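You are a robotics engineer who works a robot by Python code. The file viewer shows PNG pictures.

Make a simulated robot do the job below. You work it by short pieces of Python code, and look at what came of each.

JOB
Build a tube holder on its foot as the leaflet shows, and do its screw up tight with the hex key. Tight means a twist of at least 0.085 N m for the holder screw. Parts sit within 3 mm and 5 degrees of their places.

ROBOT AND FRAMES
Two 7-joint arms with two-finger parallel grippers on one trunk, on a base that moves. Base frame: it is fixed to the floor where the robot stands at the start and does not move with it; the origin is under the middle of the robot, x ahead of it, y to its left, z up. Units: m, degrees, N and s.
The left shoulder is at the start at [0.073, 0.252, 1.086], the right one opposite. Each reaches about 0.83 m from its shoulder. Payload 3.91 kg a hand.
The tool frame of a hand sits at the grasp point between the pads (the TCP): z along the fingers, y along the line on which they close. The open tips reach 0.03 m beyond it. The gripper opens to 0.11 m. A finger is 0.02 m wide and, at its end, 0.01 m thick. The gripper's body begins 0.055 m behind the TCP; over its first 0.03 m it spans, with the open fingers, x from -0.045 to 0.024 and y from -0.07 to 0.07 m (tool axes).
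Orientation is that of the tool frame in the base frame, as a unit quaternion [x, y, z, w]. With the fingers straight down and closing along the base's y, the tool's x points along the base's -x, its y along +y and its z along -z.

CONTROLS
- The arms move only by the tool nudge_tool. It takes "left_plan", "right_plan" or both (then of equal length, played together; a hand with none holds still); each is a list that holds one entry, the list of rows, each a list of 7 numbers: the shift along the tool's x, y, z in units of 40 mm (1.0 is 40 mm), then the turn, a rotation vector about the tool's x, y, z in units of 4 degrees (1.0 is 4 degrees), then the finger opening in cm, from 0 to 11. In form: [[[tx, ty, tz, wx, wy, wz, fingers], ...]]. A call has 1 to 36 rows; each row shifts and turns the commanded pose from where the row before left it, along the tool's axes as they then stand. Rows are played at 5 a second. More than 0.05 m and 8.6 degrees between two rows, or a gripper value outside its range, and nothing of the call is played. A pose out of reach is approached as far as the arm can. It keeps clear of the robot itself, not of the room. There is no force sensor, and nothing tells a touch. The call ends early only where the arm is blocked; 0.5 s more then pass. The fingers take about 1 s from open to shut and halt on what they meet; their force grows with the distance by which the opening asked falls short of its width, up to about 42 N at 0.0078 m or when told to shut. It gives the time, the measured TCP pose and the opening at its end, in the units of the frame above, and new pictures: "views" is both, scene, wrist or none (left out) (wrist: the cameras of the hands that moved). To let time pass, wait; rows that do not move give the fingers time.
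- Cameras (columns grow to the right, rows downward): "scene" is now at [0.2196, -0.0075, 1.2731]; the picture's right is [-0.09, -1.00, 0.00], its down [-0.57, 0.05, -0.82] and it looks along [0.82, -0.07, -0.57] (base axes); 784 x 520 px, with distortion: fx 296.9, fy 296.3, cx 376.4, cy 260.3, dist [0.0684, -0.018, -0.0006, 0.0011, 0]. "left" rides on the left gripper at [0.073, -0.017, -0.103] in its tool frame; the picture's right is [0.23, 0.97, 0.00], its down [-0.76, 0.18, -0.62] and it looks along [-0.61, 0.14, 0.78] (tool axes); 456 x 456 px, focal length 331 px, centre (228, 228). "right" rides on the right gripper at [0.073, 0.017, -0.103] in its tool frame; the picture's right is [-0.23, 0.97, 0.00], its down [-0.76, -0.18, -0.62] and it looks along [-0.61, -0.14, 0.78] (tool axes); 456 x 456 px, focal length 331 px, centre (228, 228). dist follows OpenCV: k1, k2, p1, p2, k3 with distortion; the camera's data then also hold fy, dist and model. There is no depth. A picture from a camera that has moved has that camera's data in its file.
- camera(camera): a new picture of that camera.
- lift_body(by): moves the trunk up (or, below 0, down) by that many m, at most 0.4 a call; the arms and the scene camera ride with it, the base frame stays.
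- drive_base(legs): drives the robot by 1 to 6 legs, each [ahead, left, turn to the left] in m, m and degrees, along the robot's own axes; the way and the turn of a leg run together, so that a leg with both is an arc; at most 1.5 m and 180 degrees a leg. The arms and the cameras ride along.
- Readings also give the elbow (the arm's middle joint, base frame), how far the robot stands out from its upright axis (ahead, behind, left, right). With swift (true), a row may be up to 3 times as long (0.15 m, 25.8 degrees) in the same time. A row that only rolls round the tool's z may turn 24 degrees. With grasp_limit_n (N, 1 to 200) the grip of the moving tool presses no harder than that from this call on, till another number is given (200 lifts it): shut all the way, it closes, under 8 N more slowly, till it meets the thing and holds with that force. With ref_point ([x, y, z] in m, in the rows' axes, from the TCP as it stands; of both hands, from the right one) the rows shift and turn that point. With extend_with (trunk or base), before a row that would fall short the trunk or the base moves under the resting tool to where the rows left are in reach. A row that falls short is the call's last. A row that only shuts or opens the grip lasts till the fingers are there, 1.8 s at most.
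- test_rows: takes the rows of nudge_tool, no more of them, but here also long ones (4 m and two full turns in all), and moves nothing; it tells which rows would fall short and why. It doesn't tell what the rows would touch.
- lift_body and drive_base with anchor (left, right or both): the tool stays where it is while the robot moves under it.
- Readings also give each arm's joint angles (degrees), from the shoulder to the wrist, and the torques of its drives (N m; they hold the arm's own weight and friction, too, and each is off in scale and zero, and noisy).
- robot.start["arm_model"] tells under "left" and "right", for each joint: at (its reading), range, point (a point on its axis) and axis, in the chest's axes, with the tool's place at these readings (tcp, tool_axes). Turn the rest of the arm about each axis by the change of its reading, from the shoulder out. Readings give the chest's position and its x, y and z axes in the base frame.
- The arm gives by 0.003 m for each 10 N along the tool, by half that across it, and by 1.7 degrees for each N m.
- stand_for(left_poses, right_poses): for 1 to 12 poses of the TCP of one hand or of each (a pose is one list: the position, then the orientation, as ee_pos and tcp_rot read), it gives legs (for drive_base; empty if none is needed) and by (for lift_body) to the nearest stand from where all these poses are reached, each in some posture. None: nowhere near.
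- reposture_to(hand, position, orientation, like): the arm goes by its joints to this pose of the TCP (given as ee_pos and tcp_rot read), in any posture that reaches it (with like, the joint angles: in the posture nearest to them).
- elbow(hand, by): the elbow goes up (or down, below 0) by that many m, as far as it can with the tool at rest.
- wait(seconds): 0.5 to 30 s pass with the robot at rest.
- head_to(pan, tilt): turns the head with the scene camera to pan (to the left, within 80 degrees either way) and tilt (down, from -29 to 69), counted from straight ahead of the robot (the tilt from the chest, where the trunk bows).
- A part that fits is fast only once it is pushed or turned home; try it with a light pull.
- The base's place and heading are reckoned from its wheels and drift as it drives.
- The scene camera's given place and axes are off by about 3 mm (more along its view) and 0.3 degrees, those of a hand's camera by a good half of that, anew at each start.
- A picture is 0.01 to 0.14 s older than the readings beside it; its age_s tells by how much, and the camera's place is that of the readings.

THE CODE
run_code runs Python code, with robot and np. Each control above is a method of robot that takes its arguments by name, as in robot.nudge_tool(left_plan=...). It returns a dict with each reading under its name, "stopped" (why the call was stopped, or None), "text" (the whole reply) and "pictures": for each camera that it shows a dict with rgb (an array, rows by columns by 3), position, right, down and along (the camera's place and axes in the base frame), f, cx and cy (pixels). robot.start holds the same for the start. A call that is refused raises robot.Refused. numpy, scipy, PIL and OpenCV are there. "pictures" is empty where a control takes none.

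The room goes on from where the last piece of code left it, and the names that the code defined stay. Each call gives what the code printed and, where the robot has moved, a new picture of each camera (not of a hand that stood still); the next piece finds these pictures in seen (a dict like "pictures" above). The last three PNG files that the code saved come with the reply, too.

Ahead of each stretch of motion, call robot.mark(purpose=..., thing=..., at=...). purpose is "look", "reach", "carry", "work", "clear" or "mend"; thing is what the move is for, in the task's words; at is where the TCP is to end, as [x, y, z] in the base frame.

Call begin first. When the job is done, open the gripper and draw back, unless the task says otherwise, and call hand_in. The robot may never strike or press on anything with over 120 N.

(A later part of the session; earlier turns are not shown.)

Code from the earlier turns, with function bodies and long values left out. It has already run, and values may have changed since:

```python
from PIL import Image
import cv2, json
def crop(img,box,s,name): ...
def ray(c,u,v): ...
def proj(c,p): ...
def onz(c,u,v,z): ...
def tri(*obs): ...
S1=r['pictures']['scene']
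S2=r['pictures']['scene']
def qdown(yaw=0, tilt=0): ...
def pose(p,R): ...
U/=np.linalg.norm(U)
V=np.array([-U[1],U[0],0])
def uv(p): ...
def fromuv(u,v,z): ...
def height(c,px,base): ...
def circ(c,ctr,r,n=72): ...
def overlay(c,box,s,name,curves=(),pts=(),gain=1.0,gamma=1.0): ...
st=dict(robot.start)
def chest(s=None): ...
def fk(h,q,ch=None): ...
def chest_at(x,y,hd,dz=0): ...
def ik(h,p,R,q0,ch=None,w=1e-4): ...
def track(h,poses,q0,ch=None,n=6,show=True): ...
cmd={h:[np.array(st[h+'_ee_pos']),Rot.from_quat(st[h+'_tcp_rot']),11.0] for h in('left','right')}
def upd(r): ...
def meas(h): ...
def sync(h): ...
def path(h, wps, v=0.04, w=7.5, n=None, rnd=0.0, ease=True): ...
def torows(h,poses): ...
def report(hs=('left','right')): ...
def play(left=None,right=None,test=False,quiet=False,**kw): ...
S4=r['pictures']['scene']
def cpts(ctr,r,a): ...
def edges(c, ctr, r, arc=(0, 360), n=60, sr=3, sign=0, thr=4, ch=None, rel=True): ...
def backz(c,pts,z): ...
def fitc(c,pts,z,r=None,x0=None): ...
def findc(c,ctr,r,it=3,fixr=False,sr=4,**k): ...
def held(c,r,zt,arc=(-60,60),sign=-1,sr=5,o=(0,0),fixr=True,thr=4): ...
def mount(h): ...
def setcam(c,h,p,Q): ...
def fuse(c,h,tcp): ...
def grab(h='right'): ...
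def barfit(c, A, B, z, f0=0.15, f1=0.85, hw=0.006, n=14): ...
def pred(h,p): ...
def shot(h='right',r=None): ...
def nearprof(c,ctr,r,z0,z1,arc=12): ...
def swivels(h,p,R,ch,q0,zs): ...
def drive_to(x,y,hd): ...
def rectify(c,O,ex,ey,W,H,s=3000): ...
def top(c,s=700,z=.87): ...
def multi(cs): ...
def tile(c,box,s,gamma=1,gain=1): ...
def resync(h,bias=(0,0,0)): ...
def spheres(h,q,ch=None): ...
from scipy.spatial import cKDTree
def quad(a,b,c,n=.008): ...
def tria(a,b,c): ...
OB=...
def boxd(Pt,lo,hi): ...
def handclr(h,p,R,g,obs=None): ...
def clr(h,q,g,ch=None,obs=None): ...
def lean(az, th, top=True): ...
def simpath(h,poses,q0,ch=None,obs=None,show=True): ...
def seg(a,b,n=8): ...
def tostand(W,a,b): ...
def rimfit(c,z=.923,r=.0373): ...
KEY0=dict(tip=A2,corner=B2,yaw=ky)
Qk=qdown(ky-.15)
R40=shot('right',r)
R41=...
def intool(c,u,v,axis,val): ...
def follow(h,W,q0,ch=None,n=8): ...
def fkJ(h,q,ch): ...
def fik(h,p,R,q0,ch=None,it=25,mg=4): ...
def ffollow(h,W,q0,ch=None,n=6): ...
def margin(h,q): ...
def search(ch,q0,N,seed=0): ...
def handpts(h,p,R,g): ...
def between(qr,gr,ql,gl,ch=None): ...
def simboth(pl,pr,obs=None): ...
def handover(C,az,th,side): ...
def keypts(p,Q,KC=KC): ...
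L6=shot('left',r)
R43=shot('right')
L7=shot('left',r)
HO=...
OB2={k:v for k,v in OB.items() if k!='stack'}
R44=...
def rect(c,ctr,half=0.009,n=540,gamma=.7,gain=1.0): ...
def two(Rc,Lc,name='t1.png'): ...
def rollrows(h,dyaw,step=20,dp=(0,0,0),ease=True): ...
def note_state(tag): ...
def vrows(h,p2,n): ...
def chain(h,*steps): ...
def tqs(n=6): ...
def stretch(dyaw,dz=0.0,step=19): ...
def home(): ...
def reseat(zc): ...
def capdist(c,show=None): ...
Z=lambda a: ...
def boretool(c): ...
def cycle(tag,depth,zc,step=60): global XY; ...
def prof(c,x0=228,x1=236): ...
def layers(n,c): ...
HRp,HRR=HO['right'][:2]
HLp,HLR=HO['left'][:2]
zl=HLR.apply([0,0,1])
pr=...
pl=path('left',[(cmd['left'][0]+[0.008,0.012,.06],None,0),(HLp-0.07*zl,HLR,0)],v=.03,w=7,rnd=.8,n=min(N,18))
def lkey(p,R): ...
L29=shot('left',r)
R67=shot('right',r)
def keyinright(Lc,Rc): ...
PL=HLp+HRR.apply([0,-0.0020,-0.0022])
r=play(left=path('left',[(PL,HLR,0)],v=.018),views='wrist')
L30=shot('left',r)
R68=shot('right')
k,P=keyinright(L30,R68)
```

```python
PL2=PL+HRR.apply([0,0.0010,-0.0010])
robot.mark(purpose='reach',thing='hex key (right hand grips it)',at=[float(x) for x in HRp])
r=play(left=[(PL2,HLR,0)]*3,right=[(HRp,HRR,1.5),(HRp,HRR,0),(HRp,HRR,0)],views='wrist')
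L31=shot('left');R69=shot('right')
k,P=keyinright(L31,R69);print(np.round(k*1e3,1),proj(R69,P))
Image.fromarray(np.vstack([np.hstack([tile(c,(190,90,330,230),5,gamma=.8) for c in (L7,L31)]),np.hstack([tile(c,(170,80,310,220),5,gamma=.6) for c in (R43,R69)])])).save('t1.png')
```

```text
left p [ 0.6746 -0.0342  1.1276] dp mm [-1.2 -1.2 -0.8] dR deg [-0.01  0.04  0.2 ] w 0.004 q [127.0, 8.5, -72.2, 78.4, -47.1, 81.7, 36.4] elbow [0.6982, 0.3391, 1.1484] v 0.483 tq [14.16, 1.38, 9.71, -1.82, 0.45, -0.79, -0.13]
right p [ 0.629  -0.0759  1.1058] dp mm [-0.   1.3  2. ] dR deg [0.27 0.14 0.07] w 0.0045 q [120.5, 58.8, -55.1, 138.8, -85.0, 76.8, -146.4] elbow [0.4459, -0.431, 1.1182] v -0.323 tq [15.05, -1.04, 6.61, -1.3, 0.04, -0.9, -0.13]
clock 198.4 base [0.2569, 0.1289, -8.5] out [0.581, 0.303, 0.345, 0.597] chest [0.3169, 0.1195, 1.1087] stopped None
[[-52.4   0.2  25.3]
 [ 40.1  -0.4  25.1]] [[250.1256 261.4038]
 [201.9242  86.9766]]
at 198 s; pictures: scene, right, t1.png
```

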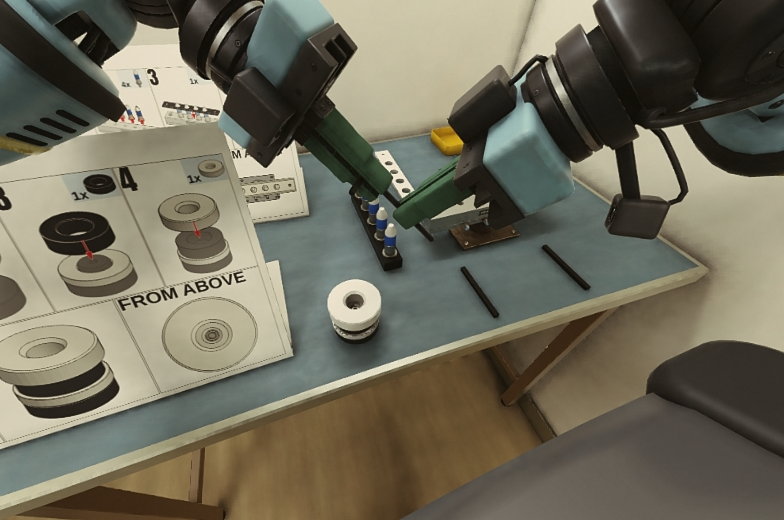

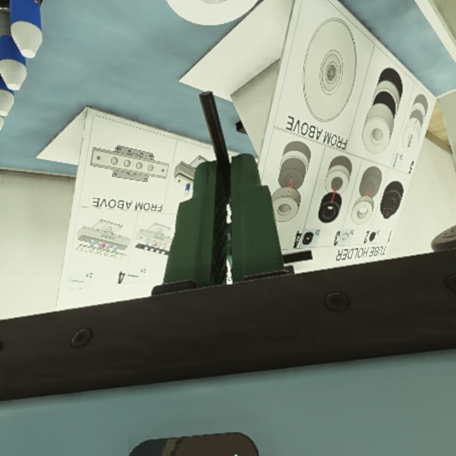

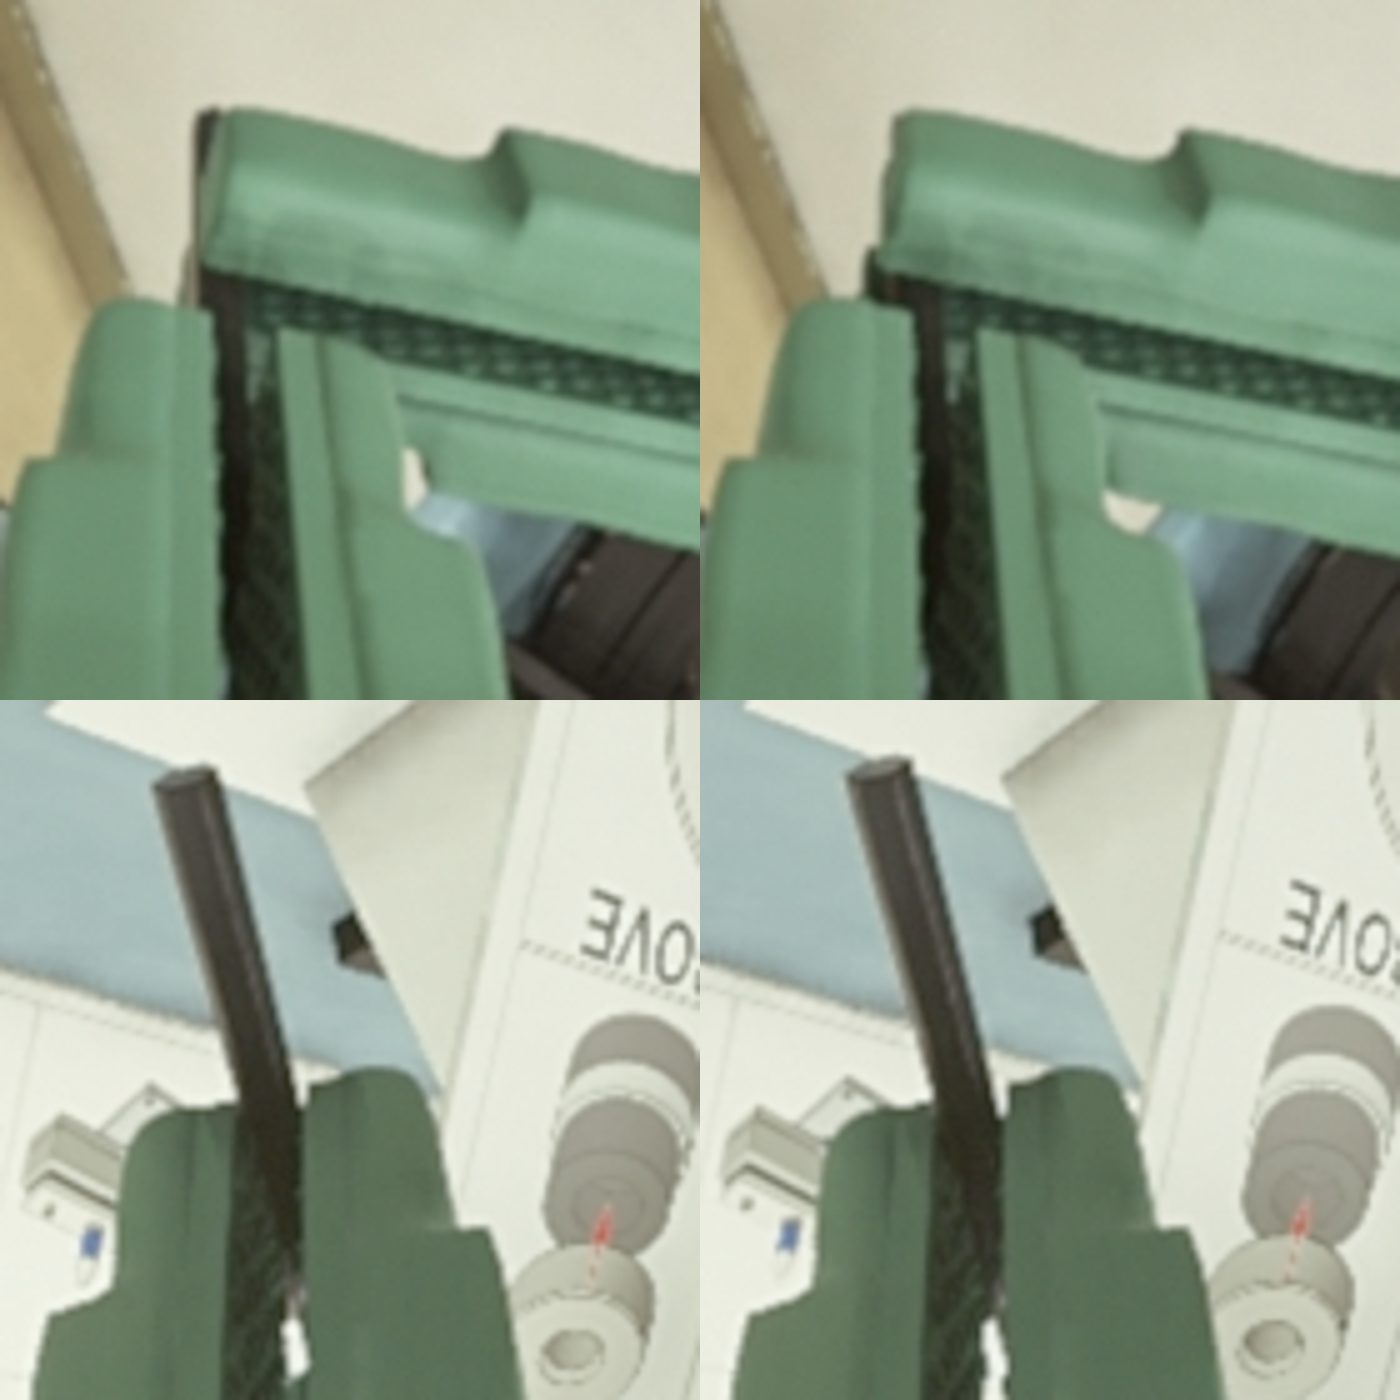

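```python
KC2=np.array([-0.0530,0,0.0255])
PK=KEY0['corner']-Qk.apply(KC2);print(PK)
p,R,g=cmd['left']
pl=chain('left',lambda:[(p,R,2.6),(p,R,2.6)],lambda:path('left',[(p-0.045*zl,R,2.6),(p-0.075*zl+[-0.02,0.01,0.02],R,2.6)],v=.02,rnd=.6))
pr=[tuple(cmd['right'])]*5+path('right',[([.63,-.28,1.05],qdown(-25,10),0),(np.r_[PK[:2]+[.002,.01],0.96],Qk,0),(np.r_[PK[:2],0.915],Qk,0)],v=.035,w=7.8,rnd=1.0)
print(len(pl),len(pr))
OB3=dict(OB2);OB3['stack']=OB['stack']
simboth(pl,pr,OB3)
print('key-left hand',np.round([cKDTree(handpts('left',*pl[min(i,len(pl)-1)])).query(keypts(*pr[i][:2],KC2))[0].min() for i in range(12)],3))
print({k:round(min(cKDTree(O).query(keypts(*x[:2],KC2))[0].min() for x in pr),3) for k,O in OB3.items()})
play(left=pl,right=pr,test=True);
```

```text
[ 0.601  -0.5084  0.888 ]
9 25
err 0.0003 margin 5 L [133.  12. -68.  73. -42.  91.  36.] R [ 108.   87.  -76.   93.  -91.   92. -109.] between [0.022 0.083] R elbow v -0.391 {'l:card1': 0.046, 'r:pick': 0.029, 'r:table': 0.024}
key-left hand [0.012 0.012 0.012 0.014 0.025 0.043 0.069 0.097 0.124 0.149 0.175 0.203]
{'card1': np.float64(0.159), 'brace': np.float64(0.225), 'card2': np.float64(0.352), 'nozz': np.float64(0.15), 'pick': np.float64(0.02), 'table': np.float64(0.029), 'rails': np.float64(0.071), 'strip': np.float64(0.194), 'stack': np.float64(0.142)}
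25 rows: every row is in reach
at 198 s; pictures: scene
```

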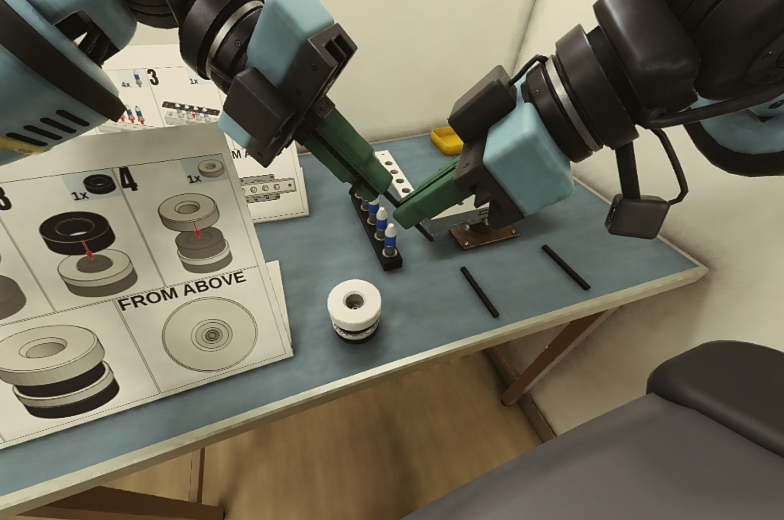

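```python
pr=[tuple(cmd['right'])]*5+path('right',[([.615,-.29,1.07],qdown(-25,10),0),(np.r_[PK[:2]+[.0,.008],0.995],Qk,0),(np.r_[PK[:2],0.912],Qk,0)],v=.035,w=7.8,rnd=1.0)
simboth(pl,pr,OB3)
d={k:round(min(cKDTree(O).query(keypts(*x[:2],KC2))[0].min() for x in pr),3) for k,O in OB3.items()};print(d)
assert d['pick']>.035
robot.mark(purpose='carry',thing='hex key (back to its place on the table)',at=[float(PK[0]),float(PK[1]),0.891])
r=play(left=pl,right=pr,views='wrist')
R70=shot('right',r)
Image.fromarray(np.hstack([tile(c,(130,60,350,300),3.5,gamma=.7) for c in (R41,R70)])).save('t1.png')
print(R41['tcp'][0],R70['tcp'][0])
```

```text
err 0.0003 margin 5 L [133.  12. -68.  73. -42.  91.  36.] R [ 108.   87.  -77.   93.  -91.   91. -109.] between [0.022 0.083] R elbow v -0.391 {'l:card1': 0.046, 'r:pick': 0.028, 'r:table': 0.021}
{'card1': np.float64(0.159), 'brace': np.float64(0.225), 'card2': np.float64(0.364), 'nozz': np.float64(0.169), 'pick': np.float64(0.049), 'table': np.float64(0.026), 'rails': np.float64(0.071), 'strip': np.float64(0.213), 'stack': np.float64(0.142)}
left p [0.6944 0.0143 1.1979] dp mm [-2.9  0.  -0.7] dR deg [-0.01  0.04  0.2 ] w 0.0263 q [132.1, 11.9, -67.9, 73.3, -42.5, 90.9, 36.5] elbow [0.6911, 0.3617, 1.1832] v 0.504 tq [13.91, 0.75, 8.87, -2.01, 0.56, -0.53, -0.14]
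right p [ 0.6016 -0.5065  0.9096] dp mm [ 0.6  1.9 -2.4] dR deg [0.07 0.09 0.03] w 0.0045 q [99.8, 86.5, -69.3, 93.3, -91.2, 91.1, -108.9] elbow [0.2927, -0.4688, 1.094] v -0.394 tq [12.77, 5.73, 9.37, 0.89, 0.24, -0.15, -0.13]
clock 204.1 base [0.2568, 0.1289, -8.5] out [0.594, 0.302, 0.371, 0.649] chest [0.317, 0.1198, 1.1116] stopped None
[ 0.5996 -0.5078  0.8958] [ 0.6011 -0.5063  0.9098]
at 204 s; pictures: scene, right, left, t1.png
```

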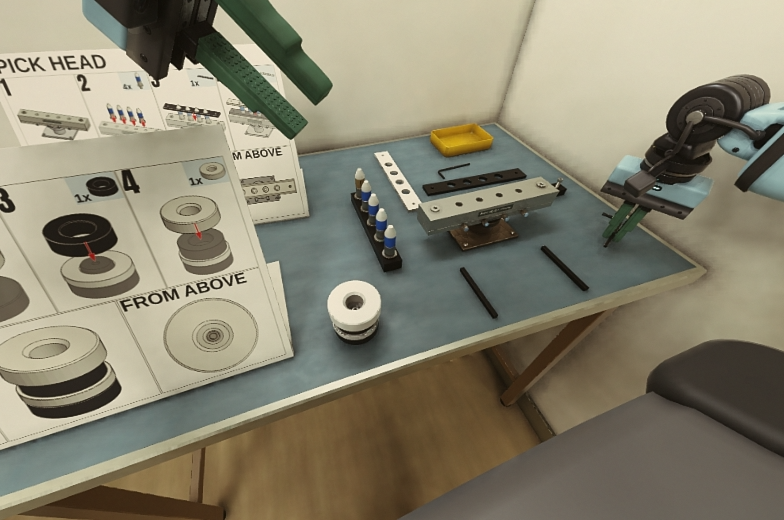

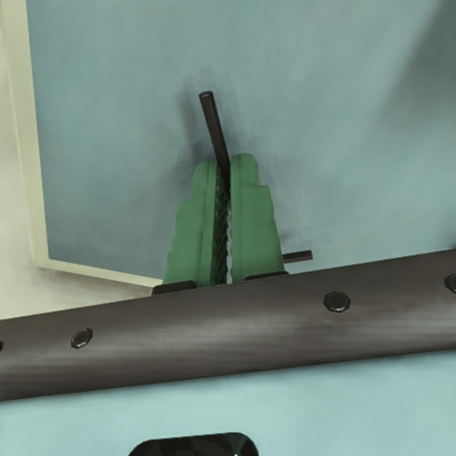

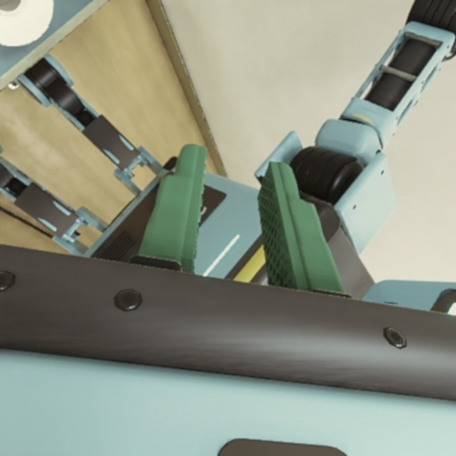

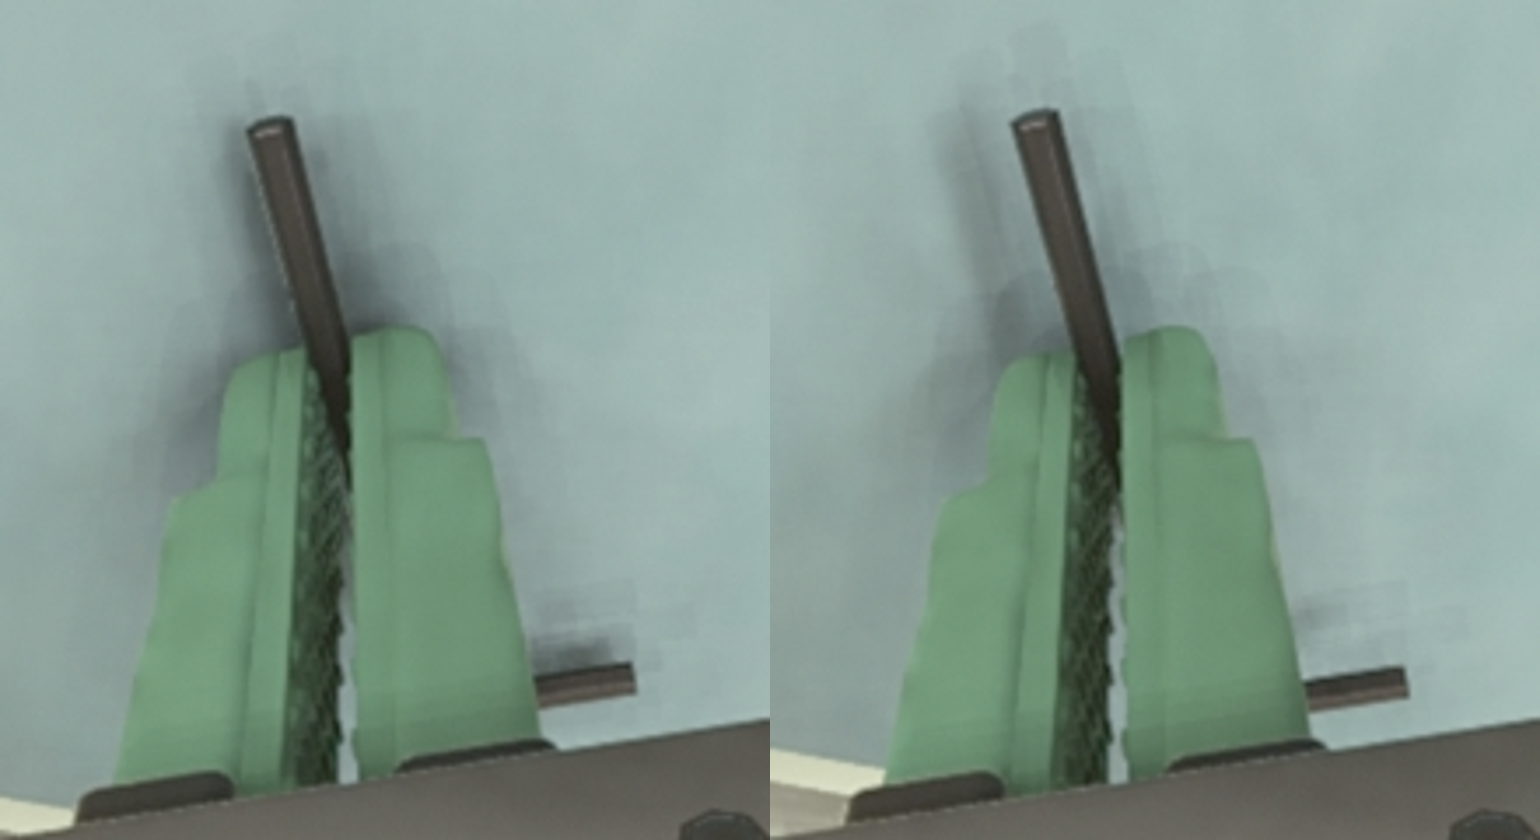

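```python
PK1=np.array([0.6005,-0.5088,0.8918])
robot.mark(purpose='carry',thing='hex key (lay it on the table)',at=[float(x) for x in PK1])
r=play(right=path('right',[(PK1,Qk,0)],n=4),views='wrist')
R71=shot('right',r);print(R40['tcp'][0],R71['tcp'][0])
Image.fromarray(np.hstack([tile(c,(130,60,350,300),3.5,gamma=.7) for c in (R40,R71)])).save('t1.png')
```

```text
right p [ 0.6006 -0.5073  0.8919] dp mm [0.1 1.5 0.1] dR deg [0.07 0.09 0.03] w 0.0045 q [97.8, 86.5, -70.3, 93.0, -91.4, 88.0, -109.1] elbow [0.2967, -0.4655, 1.0925] v -0.390 tq [12.18, 6.42, 9.01, 1.23, 0.18, -0.19, -0.09]
clock 205.2 base [0.2569, 0.129, -8.5] out [0.595, 0.302, 0.371, 0.649] chest [0.317, 0.1198, 1.1116] stopped None
[ 0.5995 -0.5076  0.8904] [ 0.6007 -0.5075  0.8916]
at 205 s; pictures: scene, right, t1.png
```

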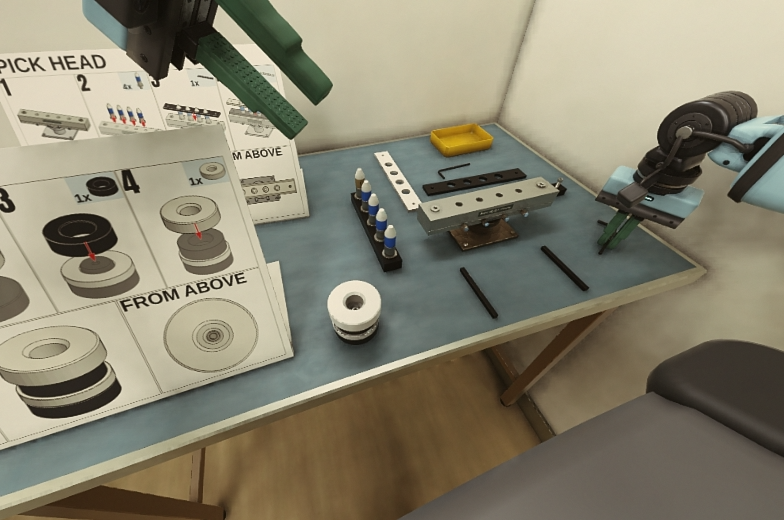

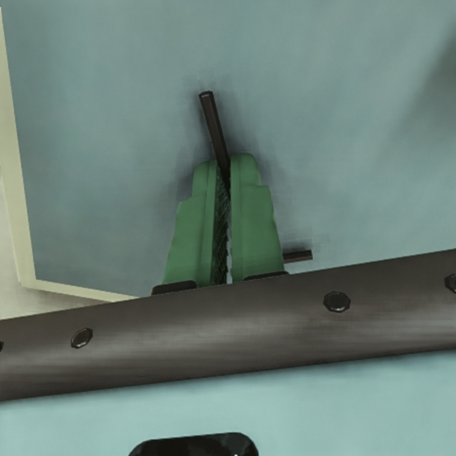

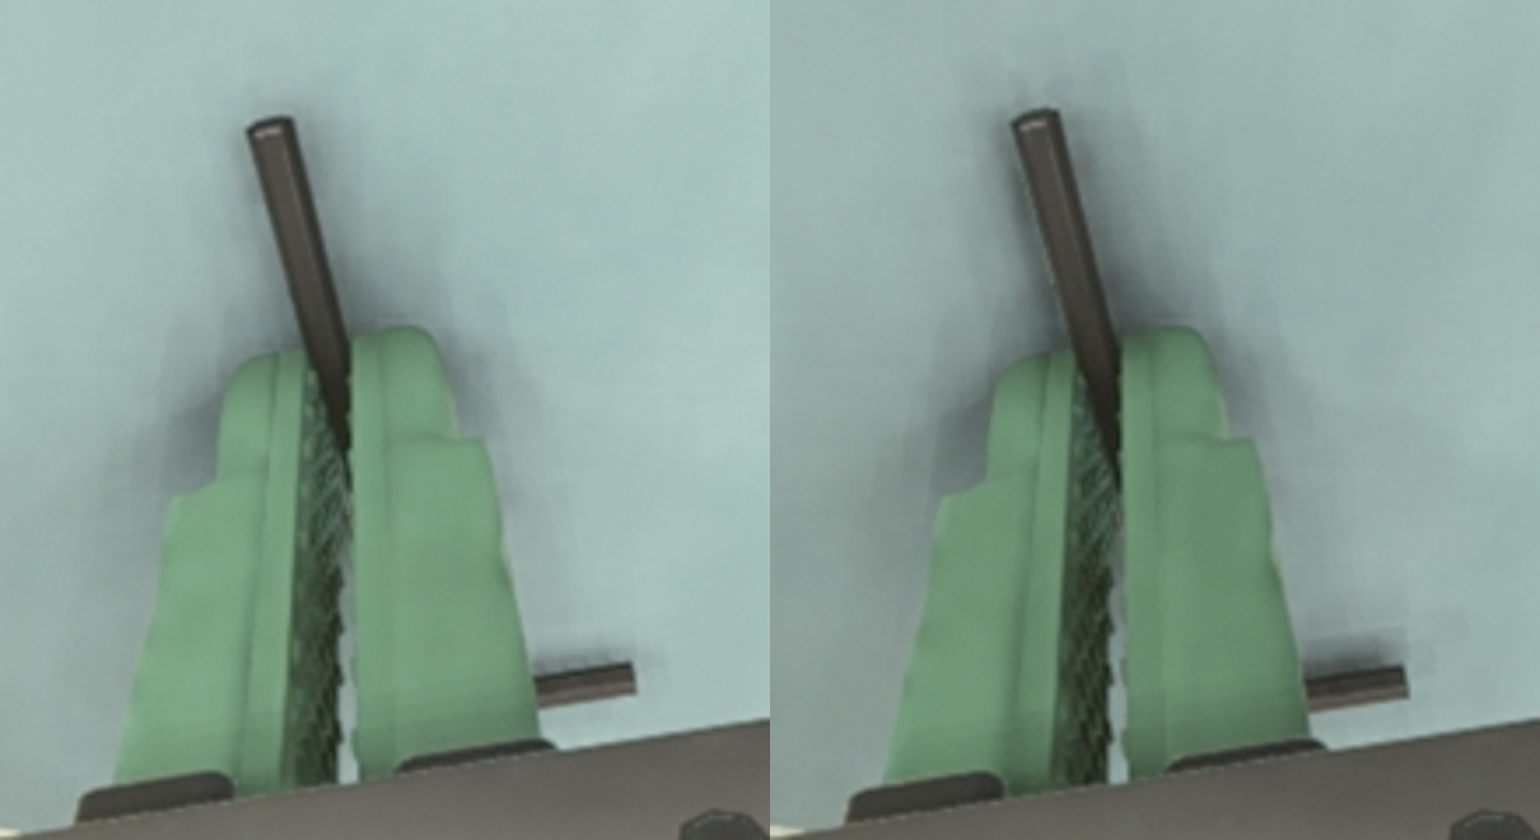

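```python
PK2=PK1+[0,0,-0.0016]
robot.mark(purpose='carry',thing='hex key (lay it on the table)',at=[float(x) for x in PK2])
play(right=[(PK2,Qk,0),(PK2,Qk,0),(PK2,Qk,2.6)],quiet=True)
print(st['right_gripper_width'])
assert st['right_gripper_width']>0.02
PU=np.array([0.595,-0.495,1.02])
robot.mark(purpose='clear',thing='hex key (let go and draw back)',at=[float(x) for x in PU])
r=play(right=path('right',[(PK2+[0,0,.04],Qk,3.0),(PU,Qk,6.0)],v=.03,rnd=.6),views='both')
R72=shot('right',r);S25=r['pictures']['scene']
K=np.array([KEY0['tip'],KEY0['corner']])
overlay(R72,(130,0,350,220),4,'t1.png',pts=proj(R72,K))
Image.fromarray(np.hstack([tile(S25,(300,260,410,370),8,gamma=.8),tile(S25,(0,320,130,430),8)])).save('t2.png')
```

```text
0.0262
right p [ 0.5968 -0.4938  1.0223] dp mm [1.8 1.2 2.3] dR deg [-0.14 -0.18  0.13] w 0.0603 q [109.6, 84.1, -57.7, 93.1, -90.0, 111.6, -106.8] elbow [0.3123, -0.466, 1.0967] v -0.387 tq [12.28, 3.55, 8.35, 1.58, 0.17, -0.22, -0.09]
clock 208.1 base [0.2569, 0.129, -8.5] out [0.594, 0.304, 0.369, 0.644] chest [0.3168, 0.1193, 1.1024] stopped None
at 208 s; pictures: scene, right, t1.png, t2.png
```

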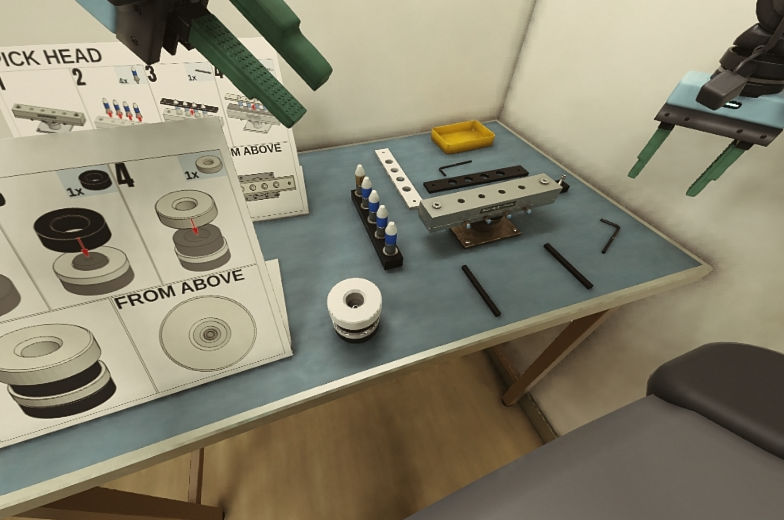

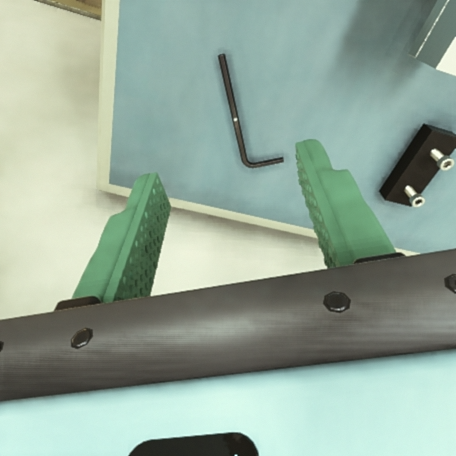

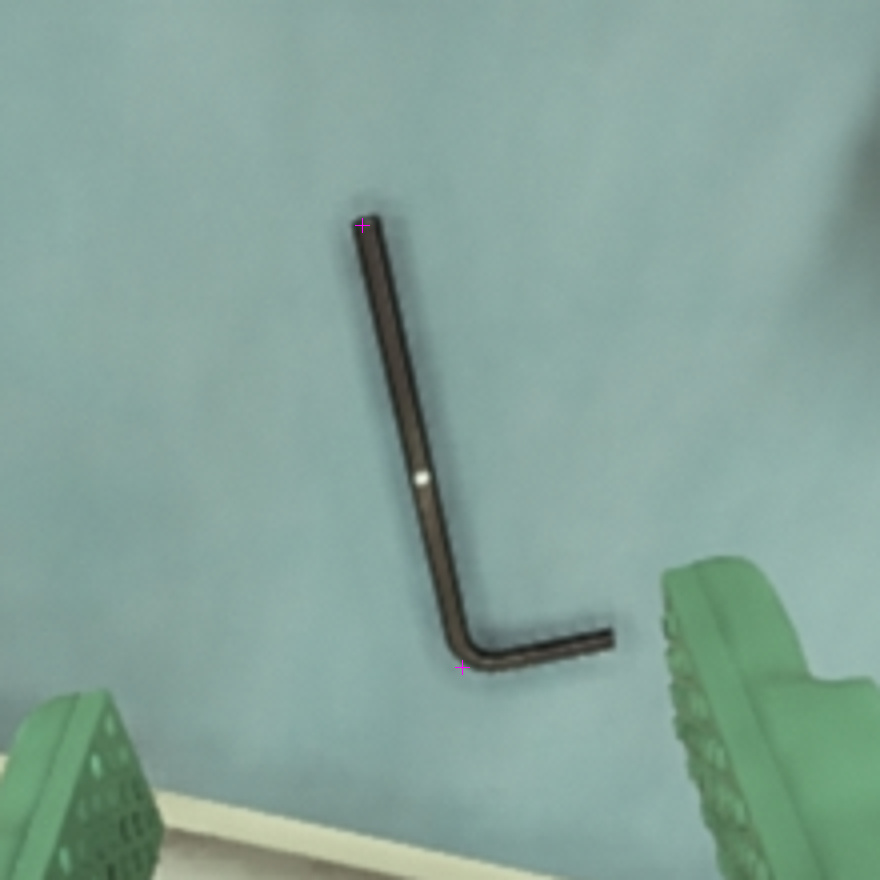

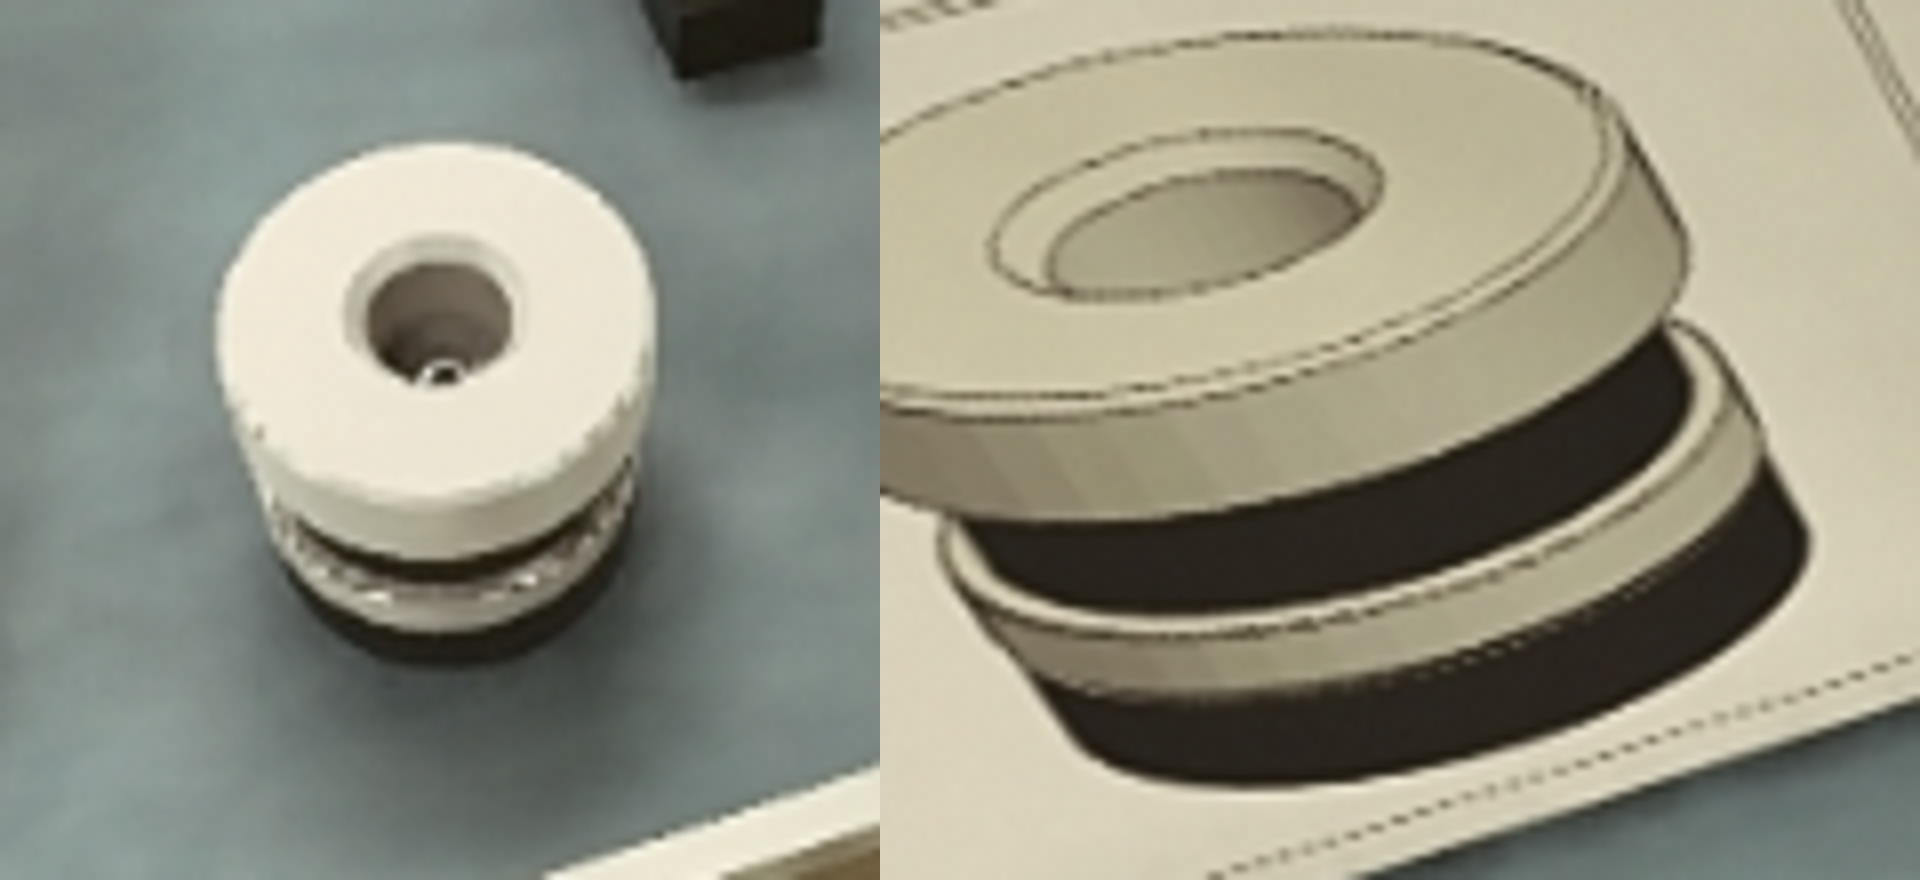

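```python
def top(c):
    us=np.linspace(1.25,.55,560);vs=np.linspace(.35,-.5,680);UU,VV=np.meshgrid(us,vs,indexing='ij')
    P=np.stack([UU.ravel()*U[0]+VV.ravel()*V[0],UU.ravel()*U[1]+VV.ravel()*V[1],np.full(UU.size,.863)],1)
    q=proj(c,P).astype(np.float32);return cv2.remap(np.array(c['rgb']),q[:,0].reshape(UU.shape),q[:,1].reshape(UU.shape),cv2.INTER_CUBIC)
Image.fromarray(np.vstack([np.hstack([top(S1),top(S2)]),np.hstack([top(S4),top(S25)])])).save('t1.png')
print(findc(S25,[0.680,-0.023,0.9228],0.0125)[0])
```

```text
[ 0.6752 -0.0225  0.9228]
at 208 s; pictures: t1.png
```

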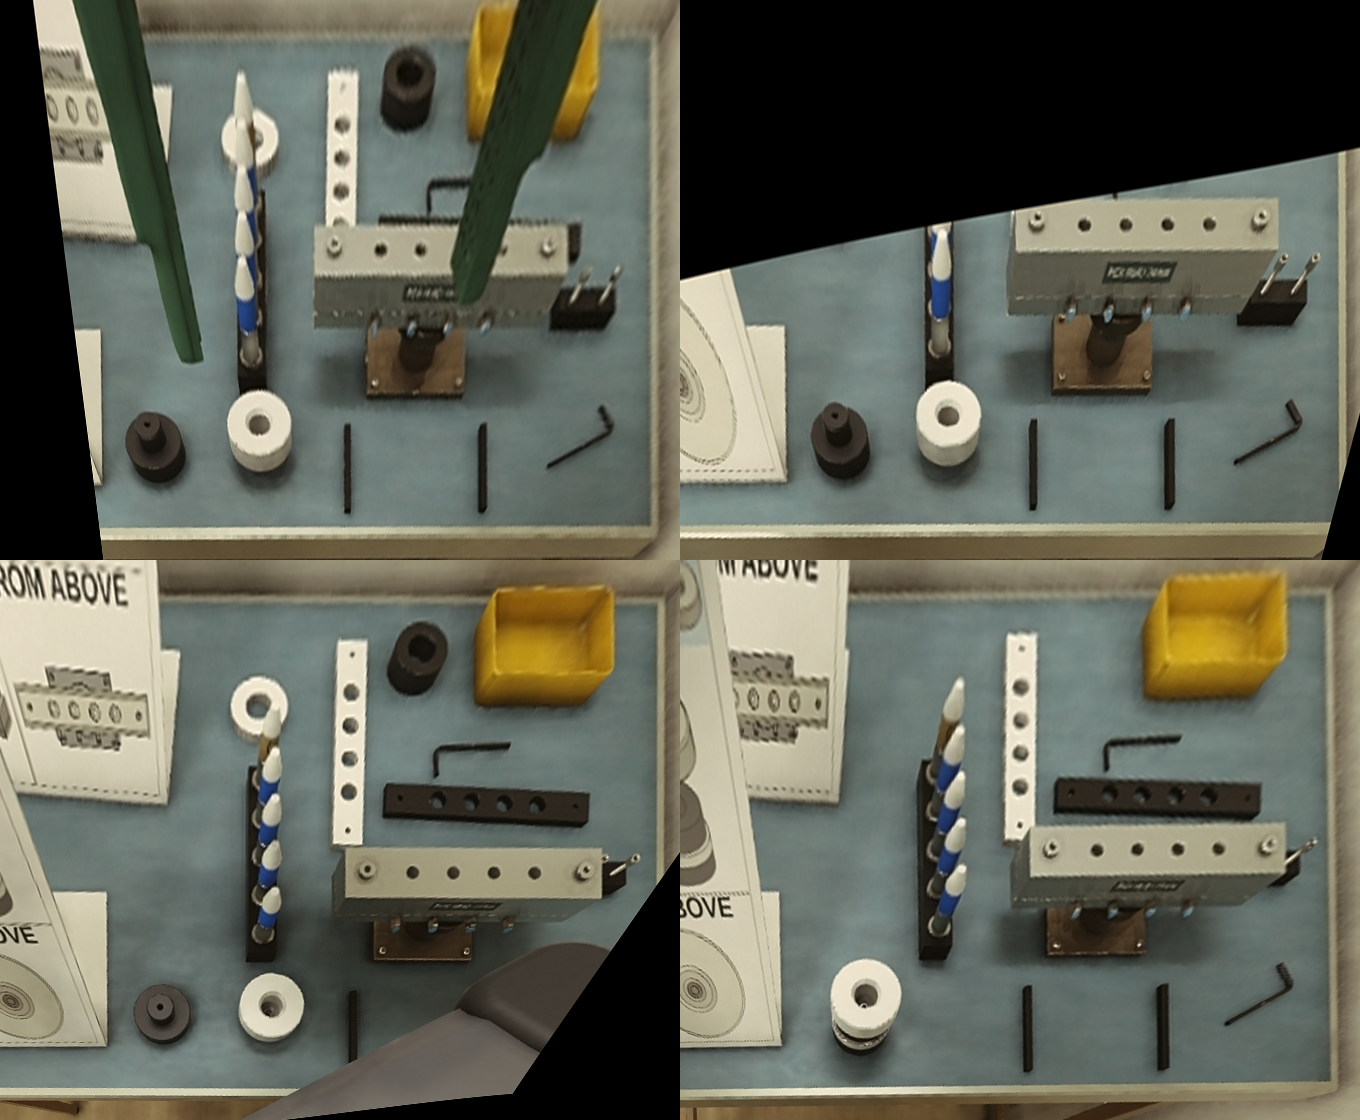

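Request:
hand_in()

```text
Handed in.
```

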